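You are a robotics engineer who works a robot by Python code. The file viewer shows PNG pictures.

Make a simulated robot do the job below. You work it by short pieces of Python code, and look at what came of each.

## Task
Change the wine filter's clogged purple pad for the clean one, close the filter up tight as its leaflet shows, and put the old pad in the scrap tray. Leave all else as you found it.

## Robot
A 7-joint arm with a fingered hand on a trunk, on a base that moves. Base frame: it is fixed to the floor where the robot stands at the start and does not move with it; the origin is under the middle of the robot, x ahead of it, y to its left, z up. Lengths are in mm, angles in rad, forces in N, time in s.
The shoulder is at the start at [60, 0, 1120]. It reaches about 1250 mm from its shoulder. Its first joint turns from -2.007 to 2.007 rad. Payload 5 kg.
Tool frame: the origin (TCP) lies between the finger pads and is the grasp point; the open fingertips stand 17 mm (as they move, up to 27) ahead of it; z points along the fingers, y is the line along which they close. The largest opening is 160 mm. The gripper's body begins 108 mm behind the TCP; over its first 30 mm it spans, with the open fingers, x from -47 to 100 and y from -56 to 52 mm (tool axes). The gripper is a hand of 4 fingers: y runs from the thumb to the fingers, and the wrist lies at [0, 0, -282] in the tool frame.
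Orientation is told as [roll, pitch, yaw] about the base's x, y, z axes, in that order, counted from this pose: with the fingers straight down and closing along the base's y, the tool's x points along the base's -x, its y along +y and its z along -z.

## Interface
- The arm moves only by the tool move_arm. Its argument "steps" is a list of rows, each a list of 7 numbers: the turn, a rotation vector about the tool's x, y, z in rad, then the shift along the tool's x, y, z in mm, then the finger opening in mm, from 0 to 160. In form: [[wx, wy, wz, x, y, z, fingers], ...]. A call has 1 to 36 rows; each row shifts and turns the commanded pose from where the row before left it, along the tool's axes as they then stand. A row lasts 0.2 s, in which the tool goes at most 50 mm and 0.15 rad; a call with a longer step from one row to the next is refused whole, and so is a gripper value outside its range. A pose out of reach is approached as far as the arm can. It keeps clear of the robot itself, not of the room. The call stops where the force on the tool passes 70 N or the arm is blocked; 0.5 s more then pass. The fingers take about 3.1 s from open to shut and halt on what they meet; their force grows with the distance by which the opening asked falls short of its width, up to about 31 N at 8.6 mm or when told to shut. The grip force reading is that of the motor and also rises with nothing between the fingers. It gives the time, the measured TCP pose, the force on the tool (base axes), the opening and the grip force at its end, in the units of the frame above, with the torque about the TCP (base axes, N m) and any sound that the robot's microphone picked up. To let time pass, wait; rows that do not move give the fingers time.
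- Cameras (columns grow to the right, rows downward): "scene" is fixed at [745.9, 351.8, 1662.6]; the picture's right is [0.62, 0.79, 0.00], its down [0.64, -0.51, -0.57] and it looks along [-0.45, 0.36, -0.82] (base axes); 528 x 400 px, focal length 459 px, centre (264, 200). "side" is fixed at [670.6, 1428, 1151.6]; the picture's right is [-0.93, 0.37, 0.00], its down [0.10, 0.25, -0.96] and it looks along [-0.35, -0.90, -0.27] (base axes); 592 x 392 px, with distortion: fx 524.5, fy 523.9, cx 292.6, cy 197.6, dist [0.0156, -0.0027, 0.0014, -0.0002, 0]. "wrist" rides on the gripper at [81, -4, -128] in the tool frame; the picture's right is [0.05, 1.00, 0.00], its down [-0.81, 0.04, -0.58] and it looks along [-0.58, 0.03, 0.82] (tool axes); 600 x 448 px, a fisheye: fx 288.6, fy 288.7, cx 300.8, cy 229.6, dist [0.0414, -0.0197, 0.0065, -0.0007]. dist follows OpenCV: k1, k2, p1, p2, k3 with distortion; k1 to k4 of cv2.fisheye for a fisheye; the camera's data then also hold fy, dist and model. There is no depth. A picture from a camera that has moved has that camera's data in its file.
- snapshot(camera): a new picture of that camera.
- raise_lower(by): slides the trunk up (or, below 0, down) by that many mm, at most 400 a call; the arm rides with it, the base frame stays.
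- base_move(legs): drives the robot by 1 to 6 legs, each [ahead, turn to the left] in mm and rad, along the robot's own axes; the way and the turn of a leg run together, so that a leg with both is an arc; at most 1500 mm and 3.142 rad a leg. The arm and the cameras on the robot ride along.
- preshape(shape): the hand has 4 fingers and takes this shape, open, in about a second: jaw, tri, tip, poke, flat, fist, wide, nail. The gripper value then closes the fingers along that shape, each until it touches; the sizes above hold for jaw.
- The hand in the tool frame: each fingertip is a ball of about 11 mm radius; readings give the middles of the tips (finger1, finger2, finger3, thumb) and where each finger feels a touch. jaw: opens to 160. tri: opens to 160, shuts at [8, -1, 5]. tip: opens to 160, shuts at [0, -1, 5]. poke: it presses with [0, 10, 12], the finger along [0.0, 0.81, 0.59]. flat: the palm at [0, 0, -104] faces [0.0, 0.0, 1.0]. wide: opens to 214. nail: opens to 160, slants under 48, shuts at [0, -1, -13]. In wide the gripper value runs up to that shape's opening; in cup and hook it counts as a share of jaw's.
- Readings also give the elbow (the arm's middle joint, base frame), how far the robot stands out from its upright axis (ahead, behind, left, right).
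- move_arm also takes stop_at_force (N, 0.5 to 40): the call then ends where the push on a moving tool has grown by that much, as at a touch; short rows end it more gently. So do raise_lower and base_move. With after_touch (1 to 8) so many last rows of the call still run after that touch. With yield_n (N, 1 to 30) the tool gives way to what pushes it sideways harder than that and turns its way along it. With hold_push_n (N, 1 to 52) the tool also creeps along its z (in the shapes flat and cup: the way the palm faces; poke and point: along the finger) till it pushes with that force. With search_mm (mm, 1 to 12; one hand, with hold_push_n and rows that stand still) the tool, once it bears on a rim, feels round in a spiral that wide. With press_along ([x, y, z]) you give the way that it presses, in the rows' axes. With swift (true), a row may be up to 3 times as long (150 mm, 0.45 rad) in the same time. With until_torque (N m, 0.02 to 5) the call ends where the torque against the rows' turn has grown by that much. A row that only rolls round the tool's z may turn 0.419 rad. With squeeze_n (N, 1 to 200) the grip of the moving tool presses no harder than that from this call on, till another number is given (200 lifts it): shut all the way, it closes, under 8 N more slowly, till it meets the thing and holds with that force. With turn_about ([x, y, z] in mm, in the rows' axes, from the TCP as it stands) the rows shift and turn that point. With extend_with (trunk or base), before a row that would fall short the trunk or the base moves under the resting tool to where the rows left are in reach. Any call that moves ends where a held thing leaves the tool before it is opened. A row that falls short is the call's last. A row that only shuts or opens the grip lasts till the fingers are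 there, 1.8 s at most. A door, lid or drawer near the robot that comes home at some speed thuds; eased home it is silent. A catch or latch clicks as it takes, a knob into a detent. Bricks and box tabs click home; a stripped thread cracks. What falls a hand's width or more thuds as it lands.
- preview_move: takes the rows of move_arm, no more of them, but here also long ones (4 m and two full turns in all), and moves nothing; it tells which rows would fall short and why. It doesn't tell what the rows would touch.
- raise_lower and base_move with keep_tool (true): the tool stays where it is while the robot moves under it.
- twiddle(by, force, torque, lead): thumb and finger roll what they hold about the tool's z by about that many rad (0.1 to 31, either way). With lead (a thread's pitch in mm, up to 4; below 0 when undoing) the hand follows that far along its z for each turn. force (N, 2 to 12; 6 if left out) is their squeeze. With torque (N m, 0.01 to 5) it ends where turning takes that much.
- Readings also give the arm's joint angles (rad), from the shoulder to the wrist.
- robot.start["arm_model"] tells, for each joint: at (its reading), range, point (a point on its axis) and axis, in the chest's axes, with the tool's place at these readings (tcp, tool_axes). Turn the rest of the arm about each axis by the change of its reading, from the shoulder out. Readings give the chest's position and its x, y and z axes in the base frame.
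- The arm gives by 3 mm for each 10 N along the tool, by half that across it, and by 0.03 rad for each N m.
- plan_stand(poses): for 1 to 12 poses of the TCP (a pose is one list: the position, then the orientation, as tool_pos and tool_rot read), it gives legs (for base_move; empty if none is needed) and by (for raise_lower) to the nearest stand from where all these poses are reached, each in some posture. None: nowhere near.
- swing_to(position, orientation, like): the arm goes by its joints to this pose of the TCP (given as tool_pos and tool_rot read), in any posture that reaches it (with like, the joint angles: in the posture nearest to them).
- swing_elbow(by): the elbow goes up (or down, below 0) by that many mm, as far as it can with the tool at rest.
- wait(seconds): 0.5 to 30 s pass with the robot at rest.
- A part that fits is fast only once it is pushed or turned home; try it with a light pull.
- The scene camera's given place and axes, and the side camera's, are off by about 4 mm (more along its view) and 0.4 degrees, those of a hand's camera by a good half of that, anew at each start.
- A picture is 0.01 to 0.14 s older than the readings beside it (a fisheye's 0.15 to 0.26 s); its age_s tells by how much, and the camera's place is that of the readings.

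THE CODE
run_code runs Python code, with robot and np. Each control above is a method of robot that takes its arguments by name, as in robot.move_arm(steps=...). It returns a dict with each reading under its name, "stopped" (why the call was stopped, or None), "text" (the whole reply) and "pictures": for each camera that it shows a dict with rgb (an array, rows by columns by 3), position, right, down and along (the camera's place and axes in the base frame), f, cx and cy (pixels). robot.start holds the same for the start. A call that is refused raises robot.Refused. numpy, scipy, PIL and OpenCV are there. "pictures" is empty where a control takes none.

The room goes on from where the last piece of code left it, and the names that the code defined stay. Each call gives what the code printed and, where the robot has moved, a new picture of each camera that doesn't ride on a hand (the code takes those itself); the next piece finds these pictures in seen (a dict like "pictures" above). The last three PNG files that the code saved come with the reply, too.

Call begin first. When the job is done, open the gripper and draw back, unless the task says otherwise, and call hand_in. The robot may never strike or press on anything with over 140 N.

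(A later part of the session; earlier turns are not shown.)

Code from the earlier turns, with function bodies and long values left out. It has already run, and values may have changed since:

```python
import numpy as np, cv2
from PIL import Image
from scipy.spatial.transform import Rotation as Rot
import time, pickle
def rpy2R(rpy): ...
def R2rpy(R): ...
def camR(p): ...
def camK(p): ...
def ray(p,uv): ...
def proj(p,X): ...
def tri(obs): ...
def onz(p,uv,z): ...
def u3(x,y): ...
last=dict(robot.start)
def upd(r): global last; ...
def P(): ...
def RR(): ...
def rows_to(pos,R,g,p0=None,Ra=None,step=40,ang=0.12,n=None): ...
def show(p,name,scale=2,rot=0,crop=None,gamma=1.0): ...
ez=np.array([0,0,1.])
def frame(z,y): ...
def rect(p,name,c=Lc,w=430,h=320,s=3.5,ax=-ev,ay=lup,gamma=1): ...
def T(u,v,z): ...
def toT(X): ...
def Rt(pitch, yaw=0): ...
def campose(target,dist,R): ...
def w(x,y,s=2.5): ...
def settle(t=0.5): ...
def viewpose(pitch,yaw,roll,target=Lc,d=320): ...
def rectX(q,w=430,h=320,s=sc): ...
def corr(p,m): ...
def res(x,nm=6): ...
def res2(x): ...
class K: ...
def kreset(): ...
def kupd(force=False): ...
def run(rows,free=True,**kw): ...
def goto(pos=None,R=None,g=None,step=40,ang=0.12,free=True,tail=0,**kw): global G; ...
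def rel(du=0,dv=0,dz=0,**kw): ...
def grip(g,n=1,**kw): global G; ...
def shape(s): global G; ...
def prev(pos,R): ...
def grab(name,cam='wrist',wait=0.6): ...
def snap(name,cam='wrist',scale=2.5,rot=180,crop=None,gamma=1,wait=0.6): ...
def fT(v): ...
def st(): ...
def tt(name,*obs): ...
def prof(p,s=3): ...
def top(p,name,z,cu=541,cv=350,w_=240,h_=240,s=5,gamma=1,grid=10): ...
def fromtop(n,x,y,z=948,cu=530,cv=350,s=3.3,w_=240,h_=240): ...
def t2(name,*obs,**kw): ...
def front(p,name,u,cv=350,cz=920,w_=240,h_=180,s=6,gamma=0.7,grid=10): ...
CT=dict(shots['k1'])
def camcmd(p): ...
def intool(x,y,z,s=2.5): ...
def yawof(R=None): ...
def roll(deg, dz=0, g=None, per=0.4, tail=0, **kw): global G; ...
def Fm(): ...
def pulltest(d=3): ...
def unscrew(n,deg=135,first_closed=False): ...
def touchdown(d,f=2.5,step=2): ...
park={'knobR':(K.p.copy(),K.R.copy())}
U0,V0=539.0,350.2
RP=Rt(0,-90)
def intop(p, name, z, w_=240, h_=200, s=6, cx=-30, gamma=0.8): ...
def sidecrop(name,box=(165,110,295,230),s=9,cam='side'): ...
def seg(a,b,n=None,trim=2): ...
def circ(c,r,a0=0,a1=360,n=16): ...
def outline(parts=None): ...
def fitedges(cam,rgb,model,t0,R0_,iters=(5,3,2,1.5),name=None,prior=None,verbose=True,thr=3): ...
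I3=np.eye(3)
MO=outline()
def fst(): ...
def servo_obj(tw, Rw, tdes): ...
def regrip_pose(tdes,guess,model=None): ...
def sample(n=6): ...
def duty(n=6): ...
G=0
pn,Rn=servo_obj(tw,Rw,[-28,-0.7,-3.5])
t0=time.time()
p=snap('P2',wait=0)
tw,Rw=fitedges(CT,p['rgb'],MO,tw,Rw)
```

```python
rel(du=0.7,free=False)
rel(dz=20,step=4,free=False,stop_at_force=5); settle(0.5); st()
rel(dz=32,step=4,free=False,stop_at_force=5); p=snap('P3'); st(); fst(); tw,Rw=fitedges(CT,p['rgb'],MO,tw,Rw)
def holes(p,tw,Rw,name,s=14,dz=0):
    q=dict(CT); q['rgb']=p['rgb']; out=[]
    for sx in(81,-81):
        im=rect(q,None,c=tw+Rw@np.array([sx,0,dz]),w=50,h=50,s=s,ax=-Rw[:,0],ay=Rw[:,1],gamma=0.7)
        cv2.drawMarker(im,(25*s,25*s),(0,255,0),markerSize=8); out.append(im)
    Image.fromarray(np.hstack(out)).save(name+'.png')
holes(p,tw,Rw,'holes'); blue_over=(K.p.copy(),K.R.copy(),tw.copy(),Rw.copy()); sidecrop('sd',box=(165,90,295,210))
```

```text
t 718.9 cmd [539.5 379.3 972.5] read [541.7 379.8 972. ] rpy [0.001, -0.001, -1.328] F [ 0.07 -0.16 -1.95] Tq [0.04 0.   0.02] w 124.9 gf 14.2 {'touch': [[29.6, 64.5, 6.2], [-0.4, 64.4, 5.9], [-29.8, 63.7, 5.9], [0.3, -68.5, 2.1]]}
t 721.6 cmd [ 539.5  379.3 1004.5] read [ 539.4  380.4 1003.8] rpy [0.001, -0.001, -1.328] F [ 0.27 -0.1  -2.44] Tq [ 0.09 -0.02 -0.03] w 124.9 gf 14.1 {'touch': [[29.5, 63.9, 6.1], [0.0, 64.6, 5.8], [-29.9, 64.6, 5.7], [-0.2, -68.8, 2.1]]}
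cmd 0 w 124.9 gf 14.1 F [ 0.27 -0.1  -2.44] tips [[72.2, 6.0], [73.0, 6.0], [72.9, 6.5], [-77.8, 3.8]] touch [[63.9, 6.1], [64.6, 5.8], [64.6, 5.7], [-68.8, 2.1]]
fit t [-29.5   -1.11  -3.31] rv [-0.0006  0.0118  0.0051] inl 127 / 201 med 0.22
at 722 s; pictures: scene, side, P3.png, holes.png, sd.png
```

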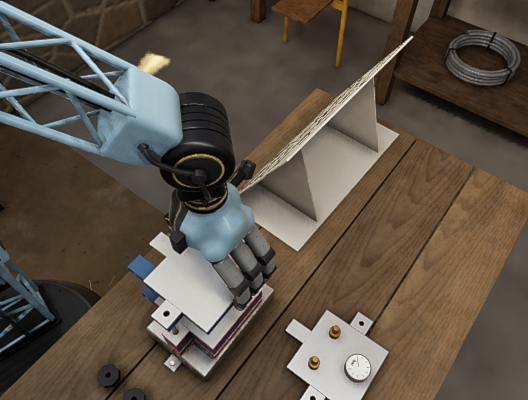

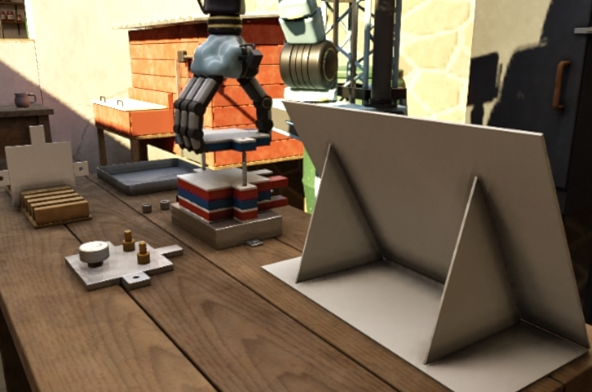

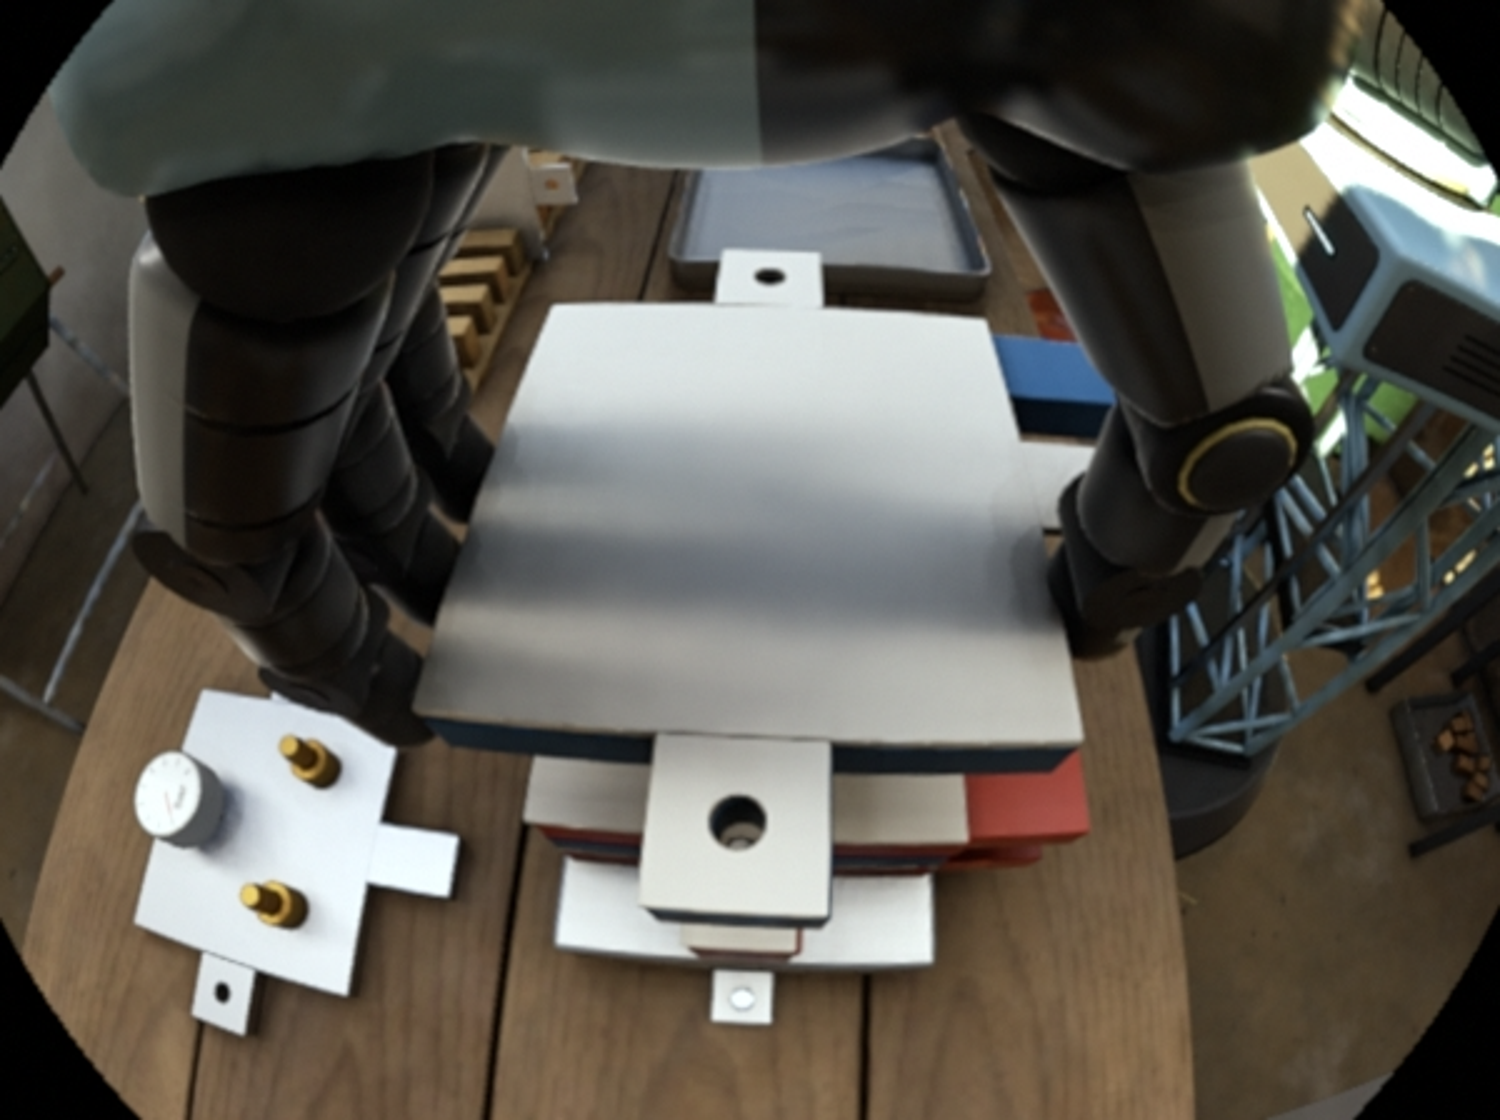

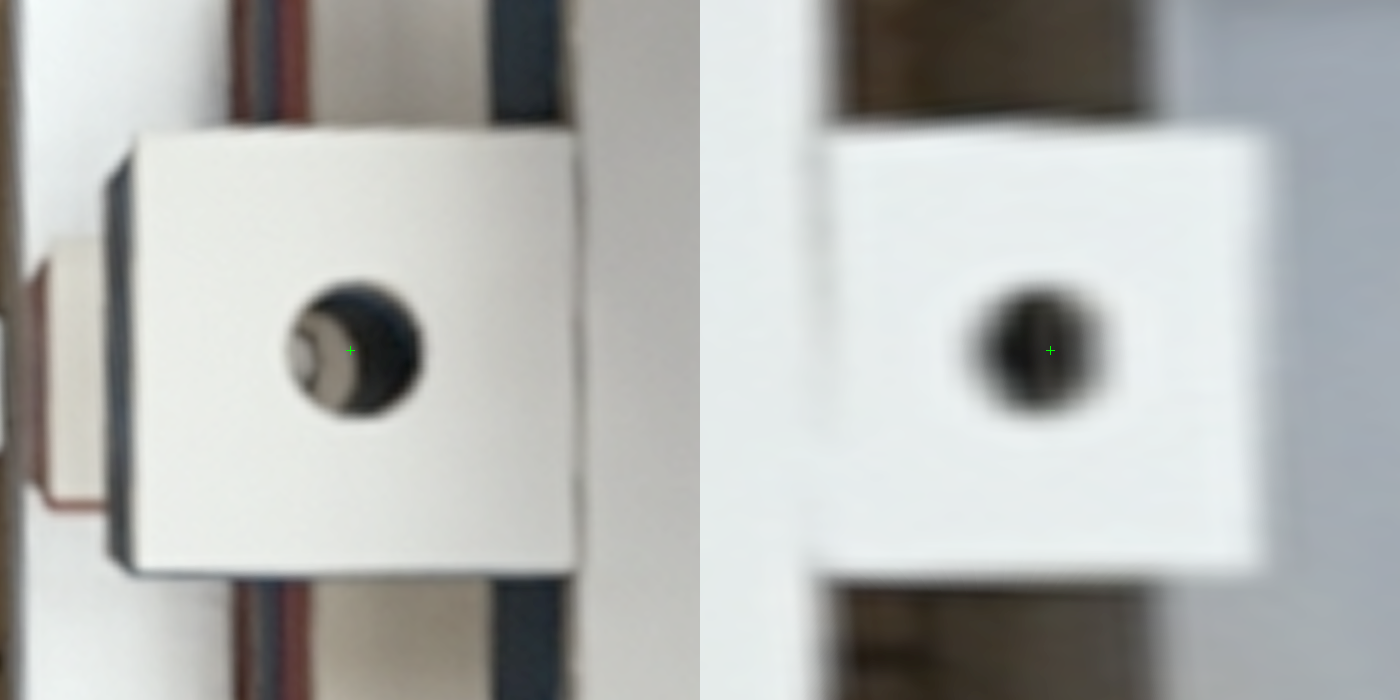

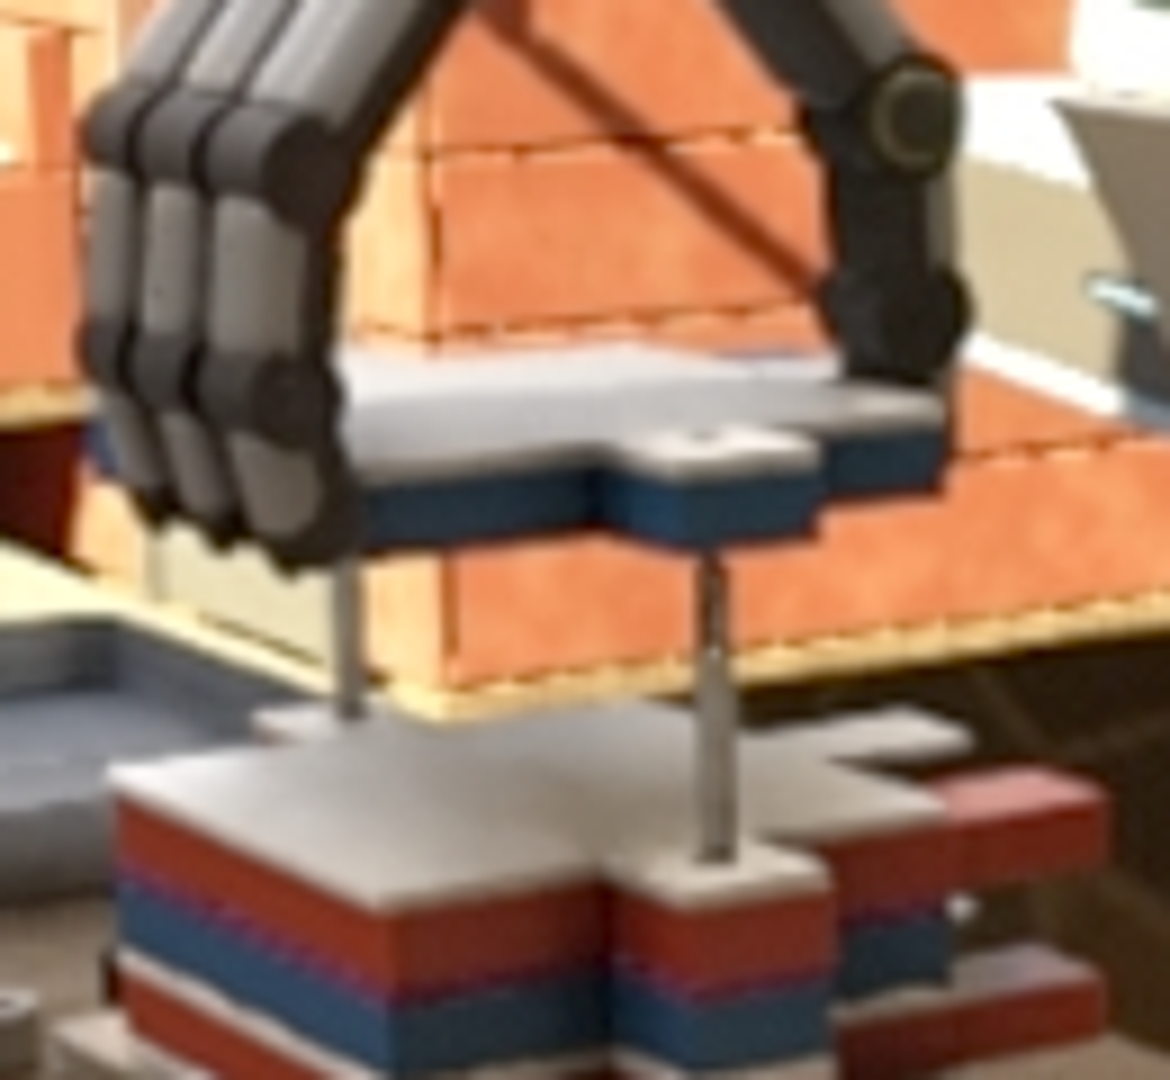

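```python
def smooth(pos,R=None,vmax=25,acc=5,**kw):
    # straight move with eased start and end
    R=K.R if R is None else R; pos=np.array(pos,float); L=np.linalg.norm(pos-K.p); rv=Rot.from_matrix(K.R.T@R).as_rotvec()
    n=int(np.ceil(max(1.57*L/vmax,np.sqrt(4.93*L/acc),1.57*np.linalg.norm(rv)/0.09,2)))
    s=(1-np.cos(np.linspace(0,np.pi,n+1)))/2; rows=[];Rc=K.R.copy()
    for ds in np.diff(s):
        rows.append([*map(float,rv*ds),*map(float,Rc.T@((pos-K.p)*ds)),float(G)]); Rc=Rc@Rot.from_rotvec(rv*ds).as_matrix()
    for i in range(0,n,36):
        r=run(rows[i:i+36],**kw)
        if r['stopped']: break
    return r
smooth(K.p+ez*15); smooth(T(789,118,1015)); smooth(T(789,118,888)); p=snap('P4'); st(); tw,Rw=fitedges(CT,p['rgb'],MO,tw,Rw)
touchdown(22,f=2,step=1.5)
```

```text
t 731.0 cmd [788.9 118.5 887.7] read [789.1 119.4 887.5] rpy [0.001, -0.001, -1.328] F [ 0.22  0.14 -2.16] Tq [ 0.09 -0.06  0.  ] w 124.9 gf 13.8 {'touch': [[30.1, 63.5, 6.4], [0.7, 63.8, 5.5], [-30.1, 63.7, 5.6], [0.0, -67.5, 2.0]]}
fit t [-29.63  -1.16  -3.08] rv [-0.0027  0.0229  0.0053] inl 154 / 201 med 0.13
STOP stopped in row 9: the force on the tool changed by as much as was asked; the commanded pose now lies on the row's line, as far along as the tool got
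t 733.9 cmd [788.3 118.  876.1] read [788.3 118.  876.2] rpy [-0.001, -0.006, -1.328] F [-0.24  0.13 -0.81] Tq [-0.03 -0.04  0.03] w 124.8 gf 13.9 {'touch': [[29.7, 63.9, 5.6], [-0.6, 63.7, 5.6], [-30.8, 63.4, 5.5], [0.2, -68.1, 1.9]]}
at 734 s; pictures: scene, side, P4.png
```

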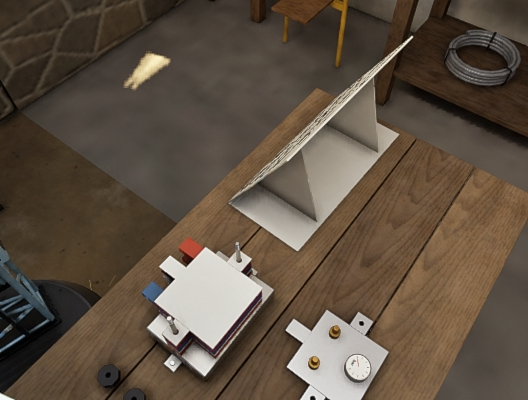

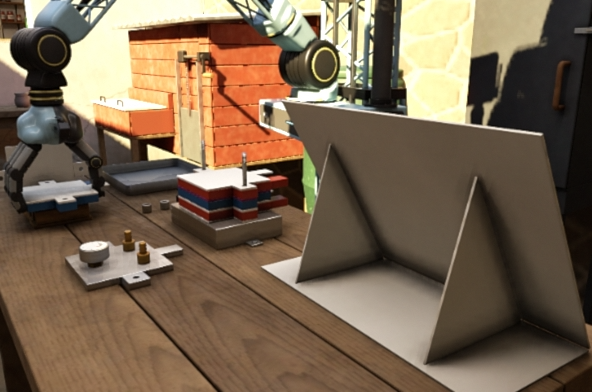

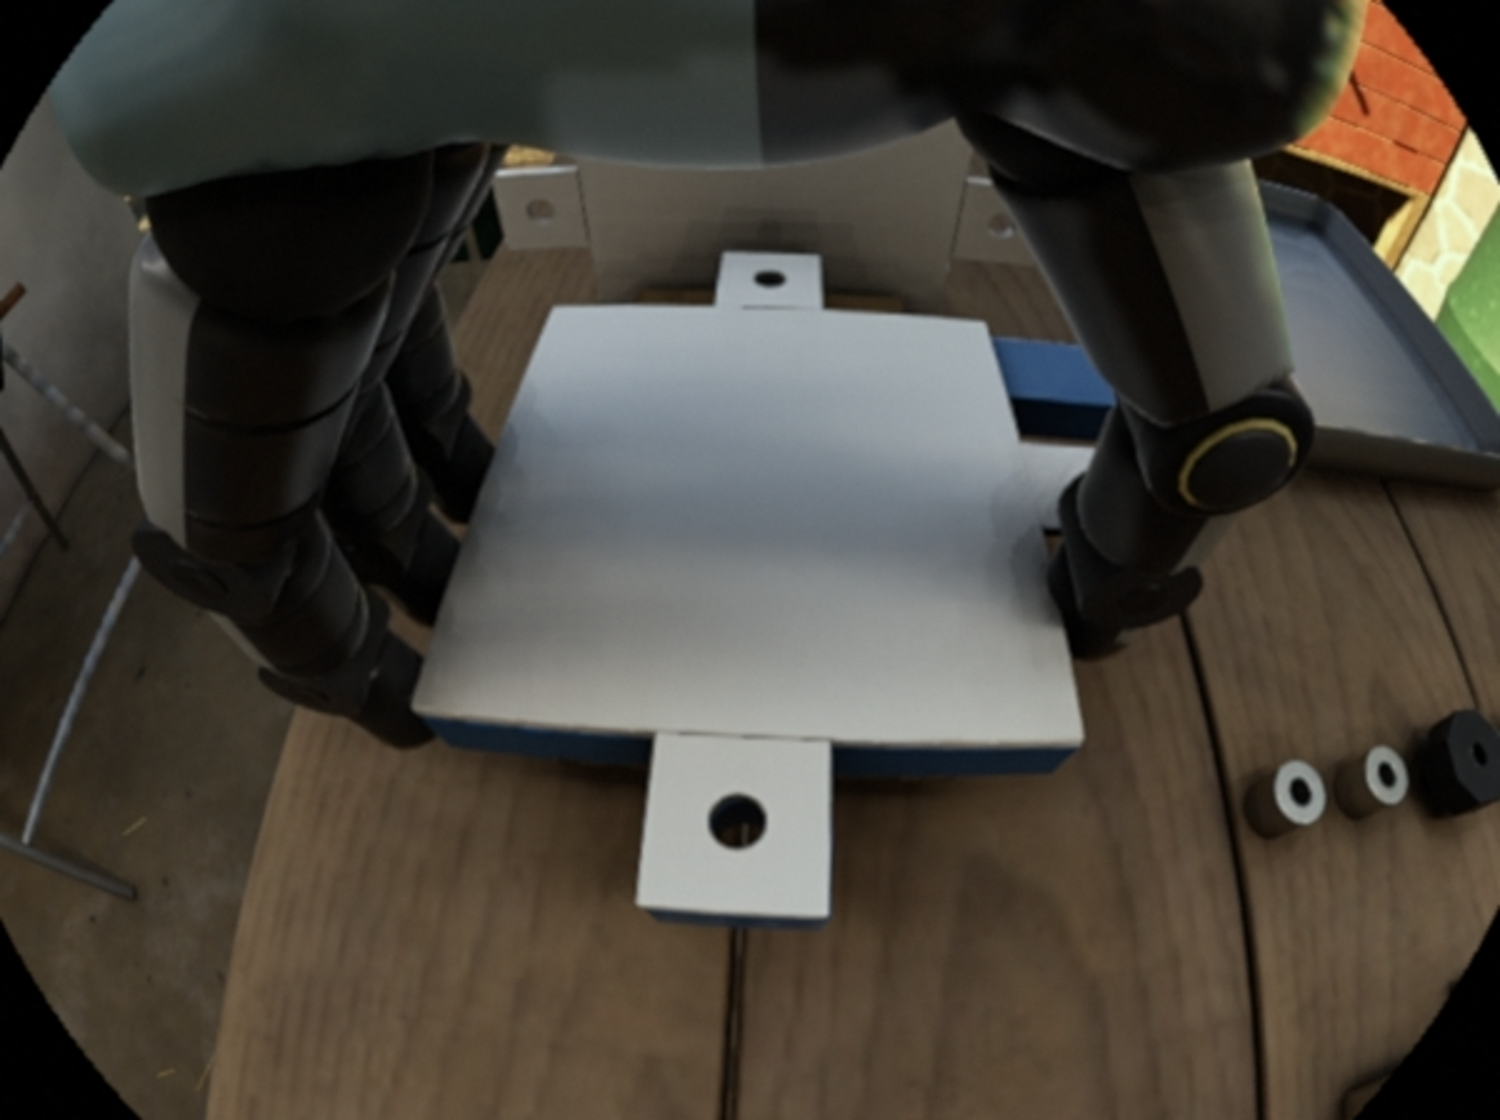

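```python
def setflat(tw,Rw,n=5,fz=0.5):
    for i in range(n):
        rel(dz=-0.8,free=False); p=grab('t',wait=0.5); print('Fz',Fm()[2],end=' '); tw,Rw=fitedges(CT,p['rgb'],MO,tw,Rw)
        if Fm()[2]>fz: break
    return tw,Rw
tw,Rw=setflat(tw,Rw)
grip(128); grip(135); grip(152); p=grab('t'); tw,Rw=fitedges(CT,p['rgb'],MO,tw,Rw); holes(p,tw,Rw,'holes')
kreset(); park['blue']=(K.p.copy(),K.R.copy(),tw.copy(),Rw.copy())
rel(dz=30,step=15); goto(T(760,150,1040),RP); goto(T(U0,V0-28,1040),RP); goto(T(U0,V0-28,965),RP); p=snap('Q0'); st()
tw,Rw=fitedges(CT,p['rgb'],MO,[28,0,41],I3)
```

```text
Fz -0.24 fit t [-28.43  -1.27  -4.05] rv [-0.0015 -0.0025  0.0051] inl 160 / 201 med 0.2
Fz 2.52 fit t [-28.43  -1.58  -4.02] rv [ 0.0025 -0.0021  0.0048] inl 168 / 201 med 0.21
fit t [-28.52  -1.84  -3.43] rv [ 0.0038 -0.0041  0.0051] inl 171 / 201 med 0.22
t 744.6 cmd [539.3 321.4 965.3] read [540.1 319.7 966.2] rpy [-0.001, 0.002, -1.329] F [-0.48 -0.25  0.25] Tq [-0.02  0.03  0.03] w 151.4 gf 0.0 {}
fit t [29.63 -0.13 42.31] rv [-0.0016 -0.0056  0.0024] inl 168 / 201 med 0.11
at 745 s; pictures: scene, side, holes.png, Q0.png
```

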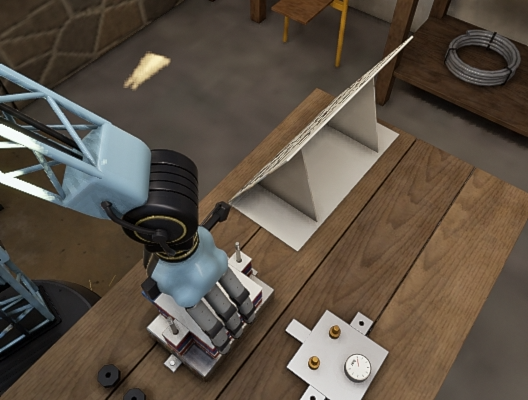

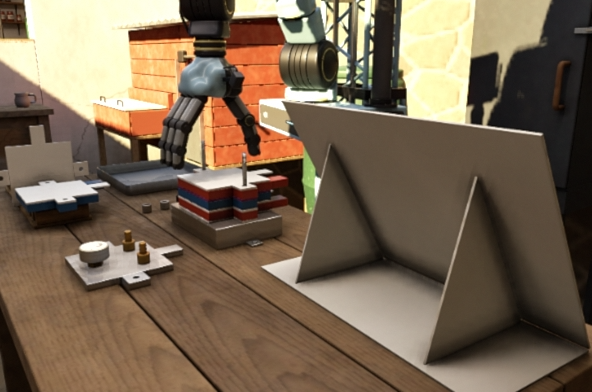

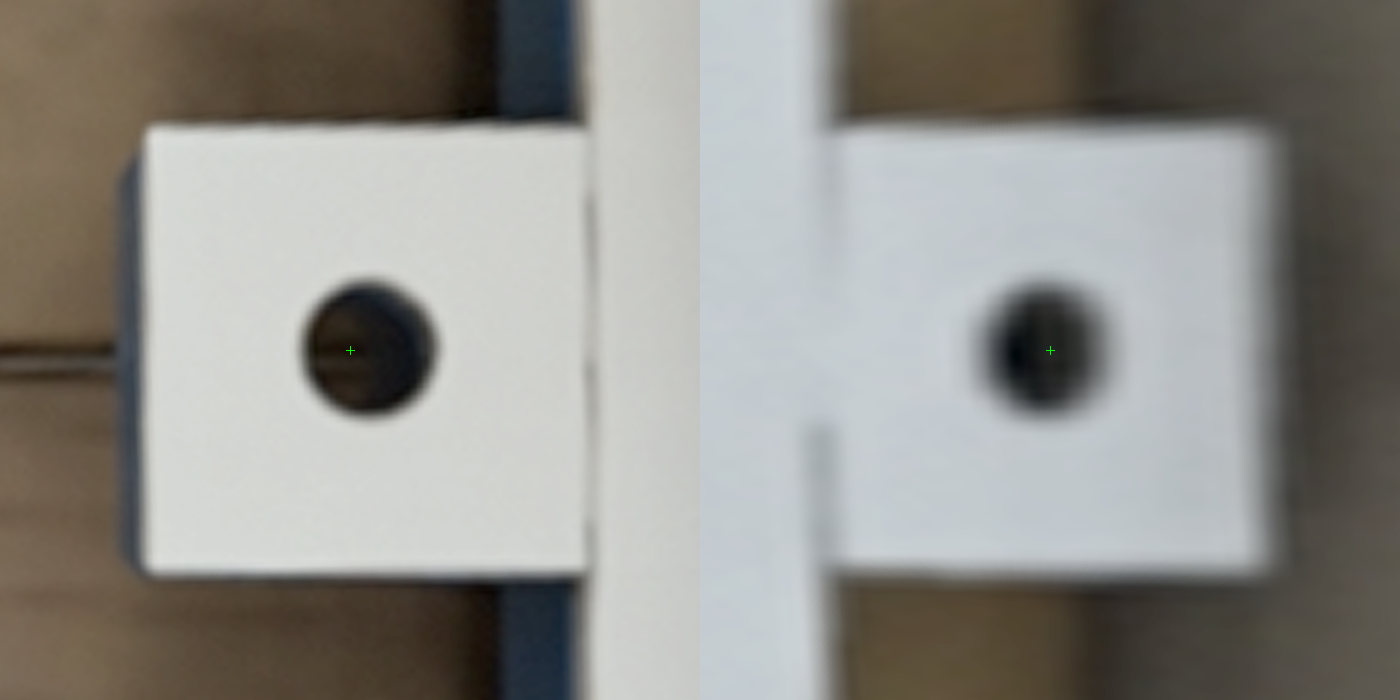

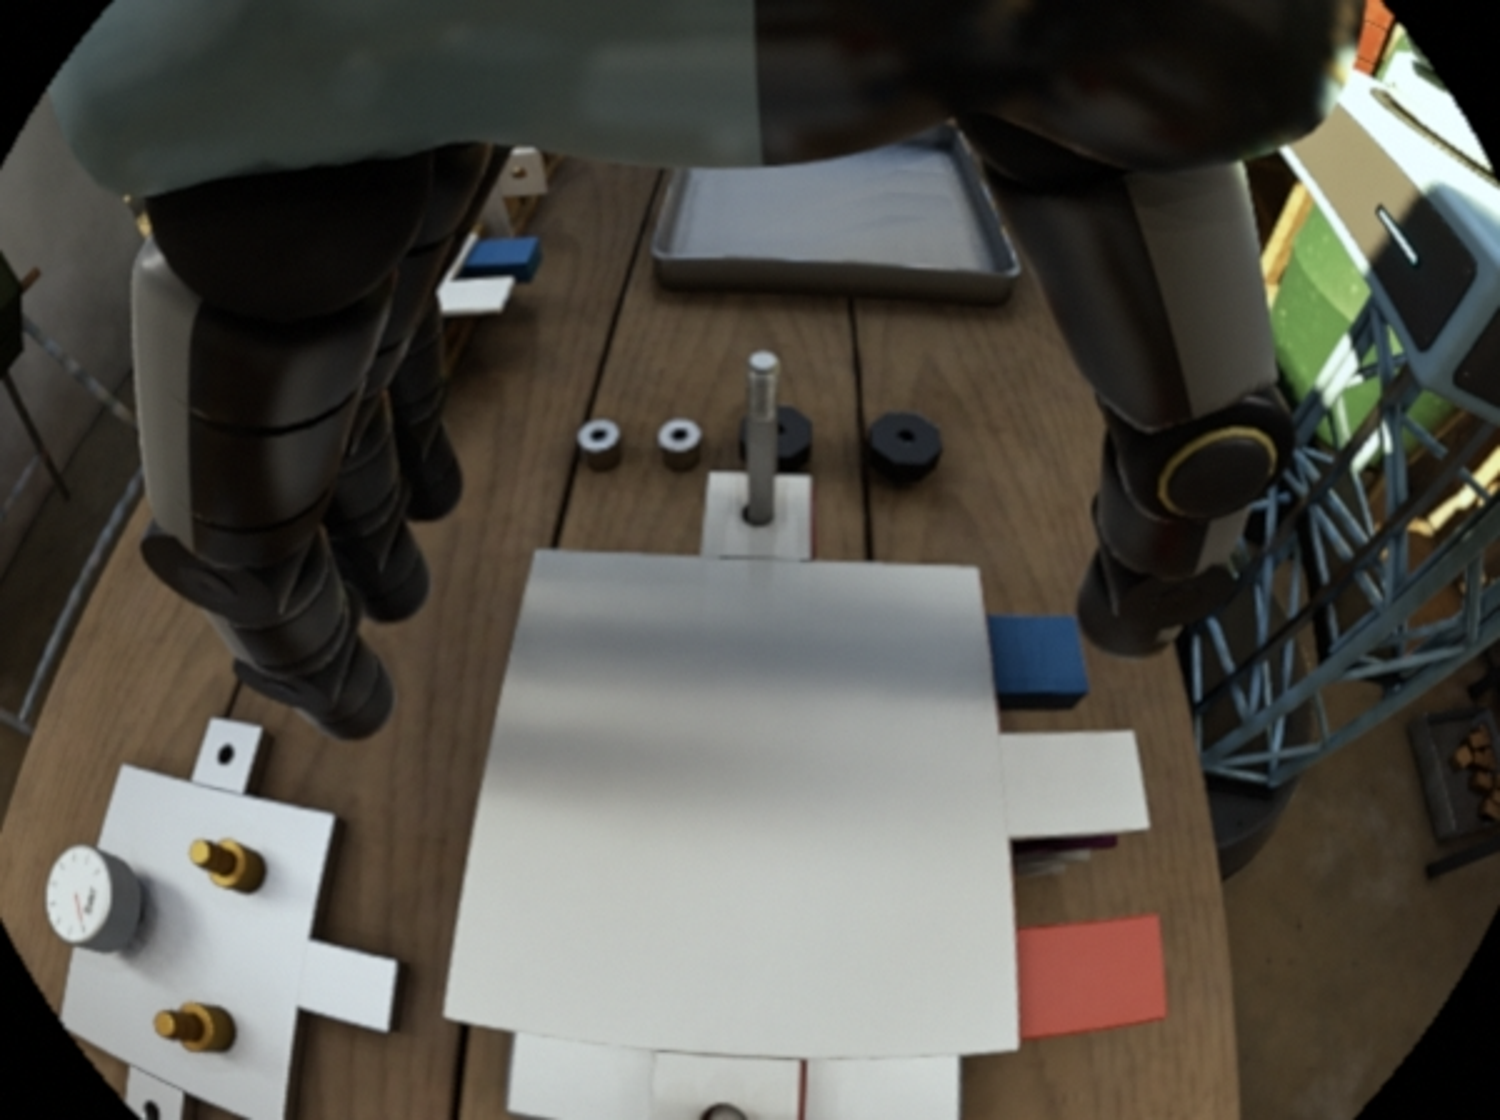

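```python
MO2=outline(['rear','Lr','Lf','Rr','Rf','earR','frontL','frontR'])
pn,Rn=servo_obj(tw,Rw,[28.5,-0.5,-3.5]); goto(pn+ez*12,Rn); goto(pn,Rn,stop_at_force=3)
tw,Rw=regrip_pose([28.5,-0.5,-3.5],[28.5,-0.5,-3.5],MO2)
grip(138); grip(0,squeeze_n=16); duty(3); fst()
p=grab('t',wait=0); tw,Rw=fitedges(CT,p['rgb'],MO2,tw,Rw)
rel(dz=3,step=4,free=False); rel(dz=7,step=3,free=False,stop_at_force=8); settle(0.5); st(); fst()
p=snap('Q1',wait=0); tw,Rw=fitedges(CT,p['rgb'],MO2,tw,Rw); sidecrop('sd')
```

```text
fit t [28.2  -0.55 -3.62] rv [-0.0023 -0.0049  0.0021] inl 155 / 171 med 0.12
fit t [28.17 -0.59 -3.5 ] rv [-0.0023 -0.0049  0.0023] inl 151 / 171 med 0.18
touch [4, 4, 4] Fz [-0.7, 0.0, 0.4] w 127.8 gf 16.2 tipsum 149.3
cmd 0 w 127.8 gf 16.2 F [-2.63 -0.62 -0.15] tips [[73.9, 7.3], [74.8, 6.6], [73.9, 6.0], [-75.1, 3.9]] touch [[65.7, 7.5], [65.7, 6.7], [66.0, 6.5], [-65.5, 0.5]]
fit t [28.    0.17 -4.11] rv [-0.003  -0.0048  0.0011] inl 148 / 171 med 0.11
t 753.9 cmd [539.4 321.8 929.7] read [537.3 323.5 929. ] rpy [-0.001, 0.001, -1.328] F [-0.23 -0.05 -1.74] Tq [-0.05 -0.01  0.03] w 127.8 gf 15.7 {'touch': [[30.0, 66.0, 6.0], [-0.3, 65.5, 7.1], [-30.0, 65.3, 6.0], [0.0, -65.8, 2.2]]}
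cmd 0 w 127.8 gf 15.7 F [-0.23 -0.05 -1.74] tips [[73.9, 7.3], [74.8, 6.6], [73.9, 6.0], [-74.0, 4.9]] touch [[66.0, 6.0], [65.5, 7.1], [65.3, 6.0], [-65.8, 2.2]]
fit t [27.95  0.86 -3.66] rv [-0.0042 -0.0172  0.0009] inl 142 / 171 med 0.18
at 754 s; pictures: scene, side, Q1.png, sd.png
```

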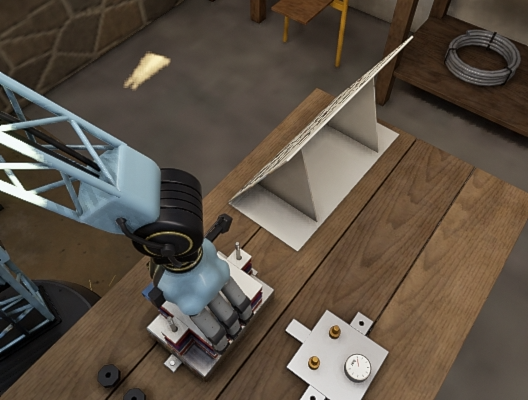

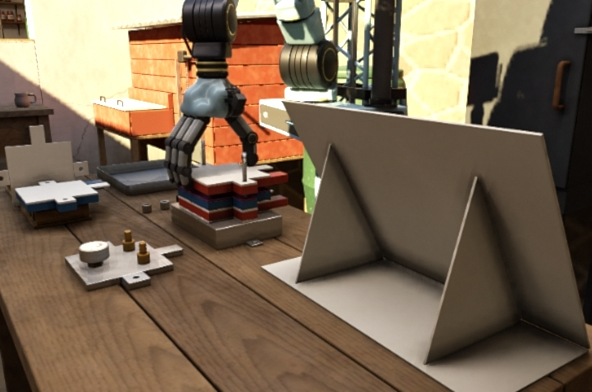

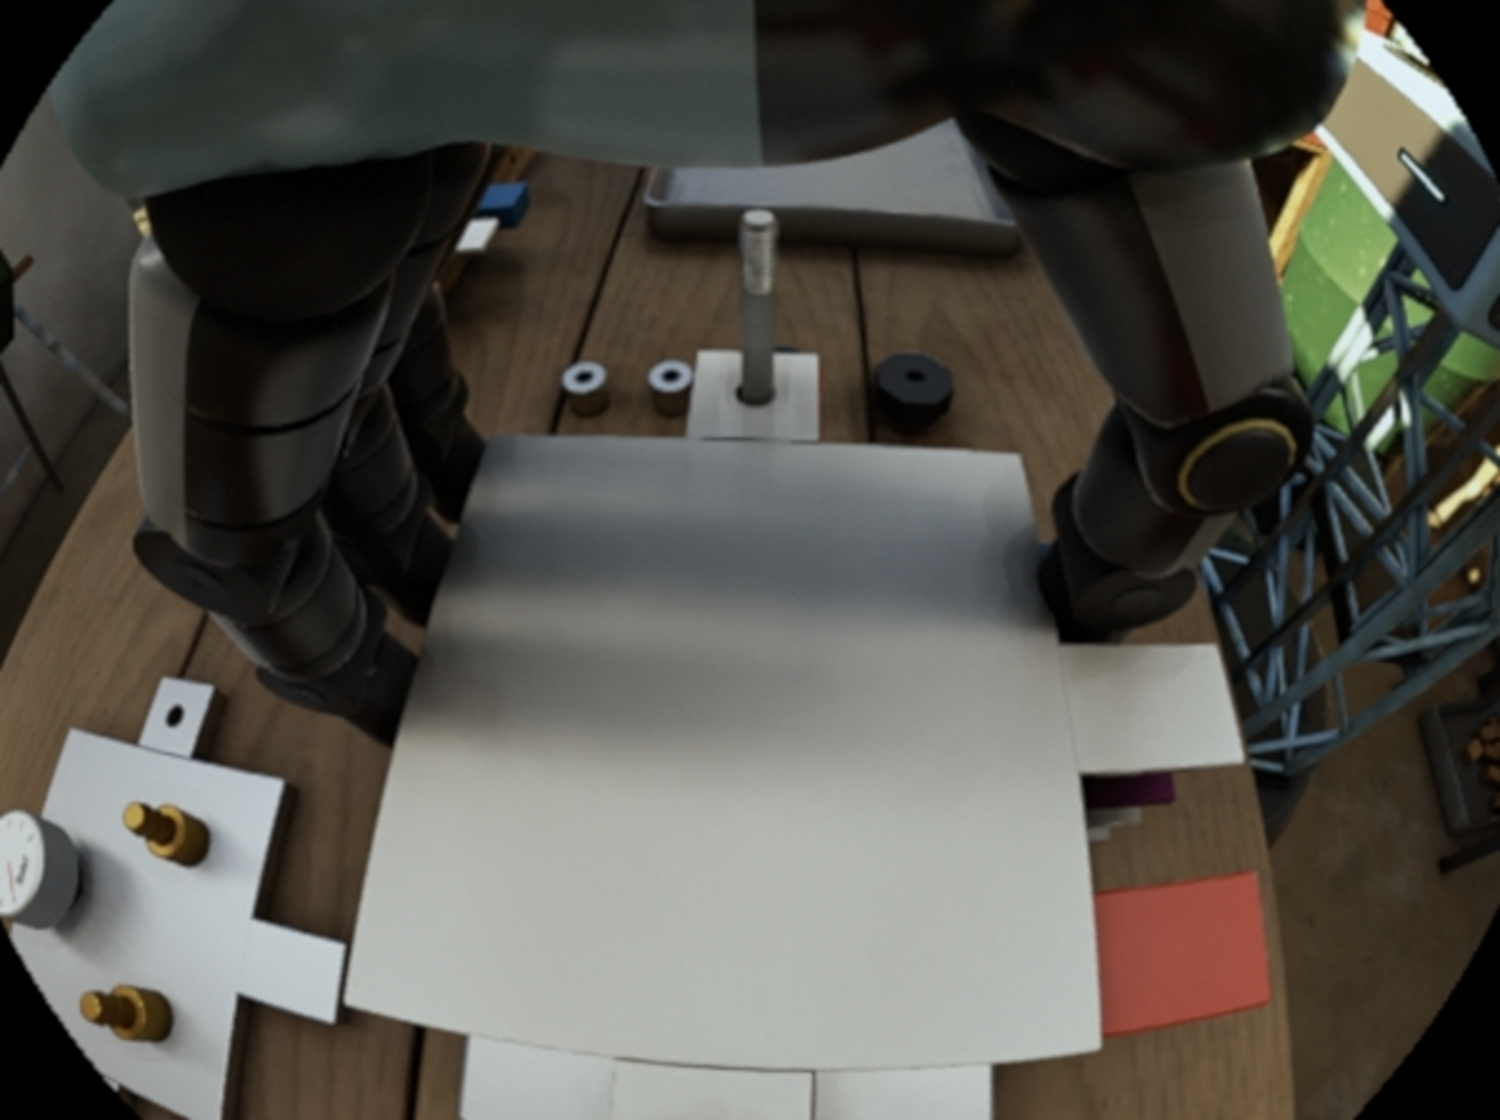

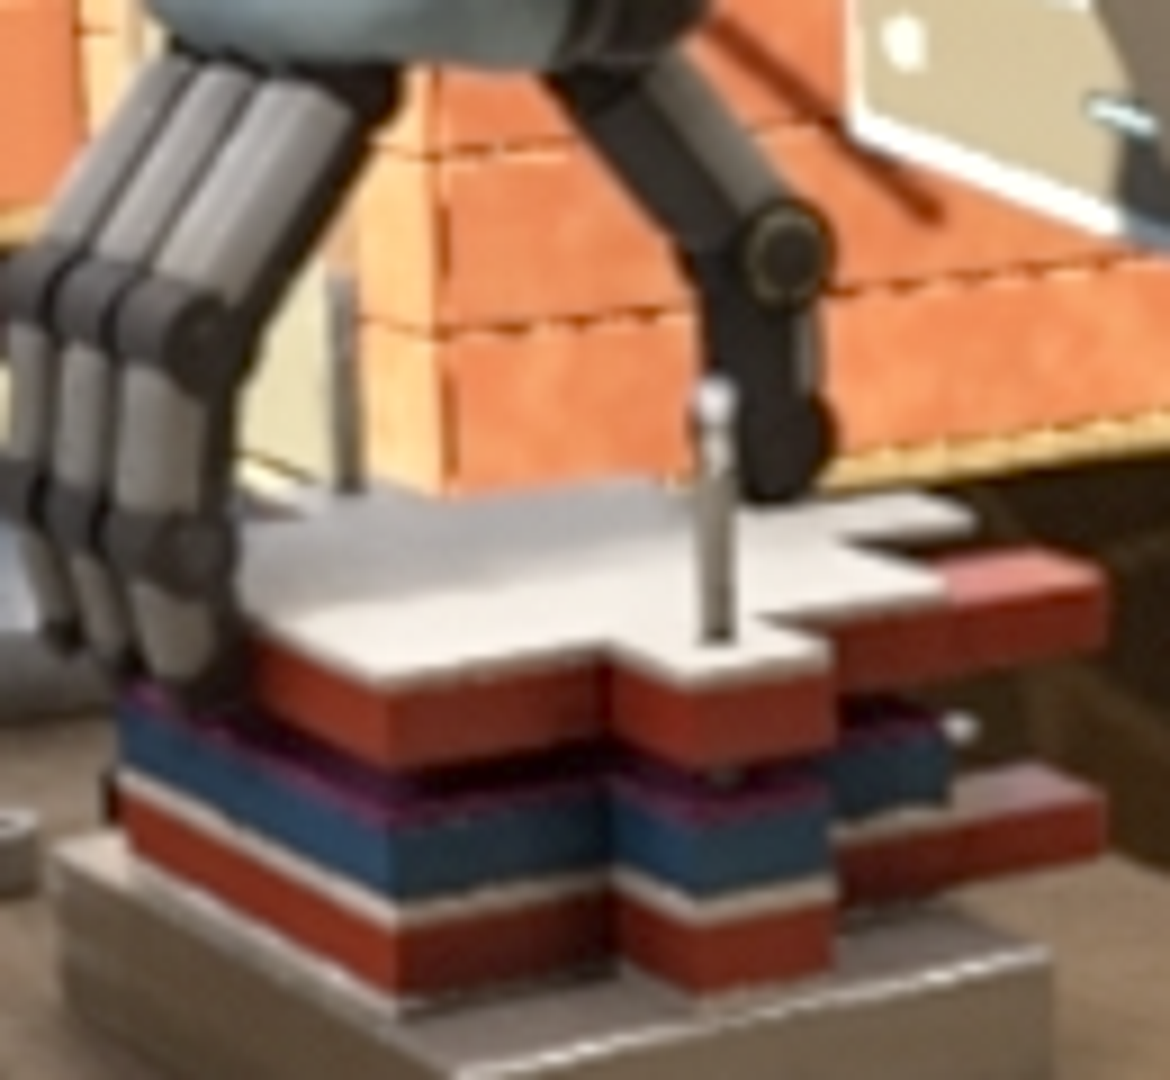

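```python
c=K.p.copy()
for du,dv in[(0,1.5),(0,-1.5),(-2.5,0),(0.8,0),(-0.8,0)]:
    goto(c+T(du,dv,0),free=False,tail=3); print(du,dv,fT(Fm()),fT(last['wrist_torque']))
rel(dz=30,step=4,free=False,stop_at_force=5); settle(0.5); st()
rel(dz=45,step=4,free=False,stop_at_force=5); p=snap('Q2'); st(); tw,Rw=fitedges(CT,p['rgb'],MO2,tw,Rw)
holes(p,tw,Rw,'holes'); red_over=(K.p.copy(),K.R.copy(),tw.copy(),Rw.copy()); sidecrop('sd',box=(165,90,295,210))
```

```text
0 1.5 [-0.96 -2.84 -1.97] [-0.05 -0.03 -0.06]
0 -1.5 [ 0.41  0.29 -2.32] [-0.06  0.    0.  ]
-2.5 0 [ 4.09 -1.22 -2.35] [-0.05 -0.01  0.  ]
0.8 0 [-0.6  -0.85 -2.08] [-0.1  -0.02  0.03]
-0.8 0 [ 0.62 -1.2  -1.98] [-0.07 -0.01  0.04]
t 760.9 cmd [538.6 321.8 959.7] read [536.4 322.9 958.3] rpy [-0.001, 0.002, -1.328] F [ 2.46  0.28 -2.61] Tq [-0.08 -0.03 -0.01] w 127.6 gf 16.3 {'touch': [[30.6, 66.6, 6.1], [-0.1, 67.5, 5.4], [-30.6, 67.1, 5.5], [0.2, -64.8, 2.8]]}
t 764.4 cmd [ 538.6  321.8 1004.7] read [ 537.1  322.3 1002.5] rpy [0.0, 0.001, -1.33] F [ 0.48  0.03 -2.1 ] Tq [-0.07 -0.02  0.  ] w 127.8 gf 16.1 {'touch': [[29.6, 65.9, 7.1], [0.5, 66.5, 6.2], [-30.7, 66.1, 5.8], [-0.1, -66.1, 2.5]]}
fit t [28.    0.82 -2.65] rv [-0.012  -0.0494 -0.0019] inl 153 / 171 med 0.2
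at 764 s; pictures: scene, side, Q2.png, holes.png, sd.png
```

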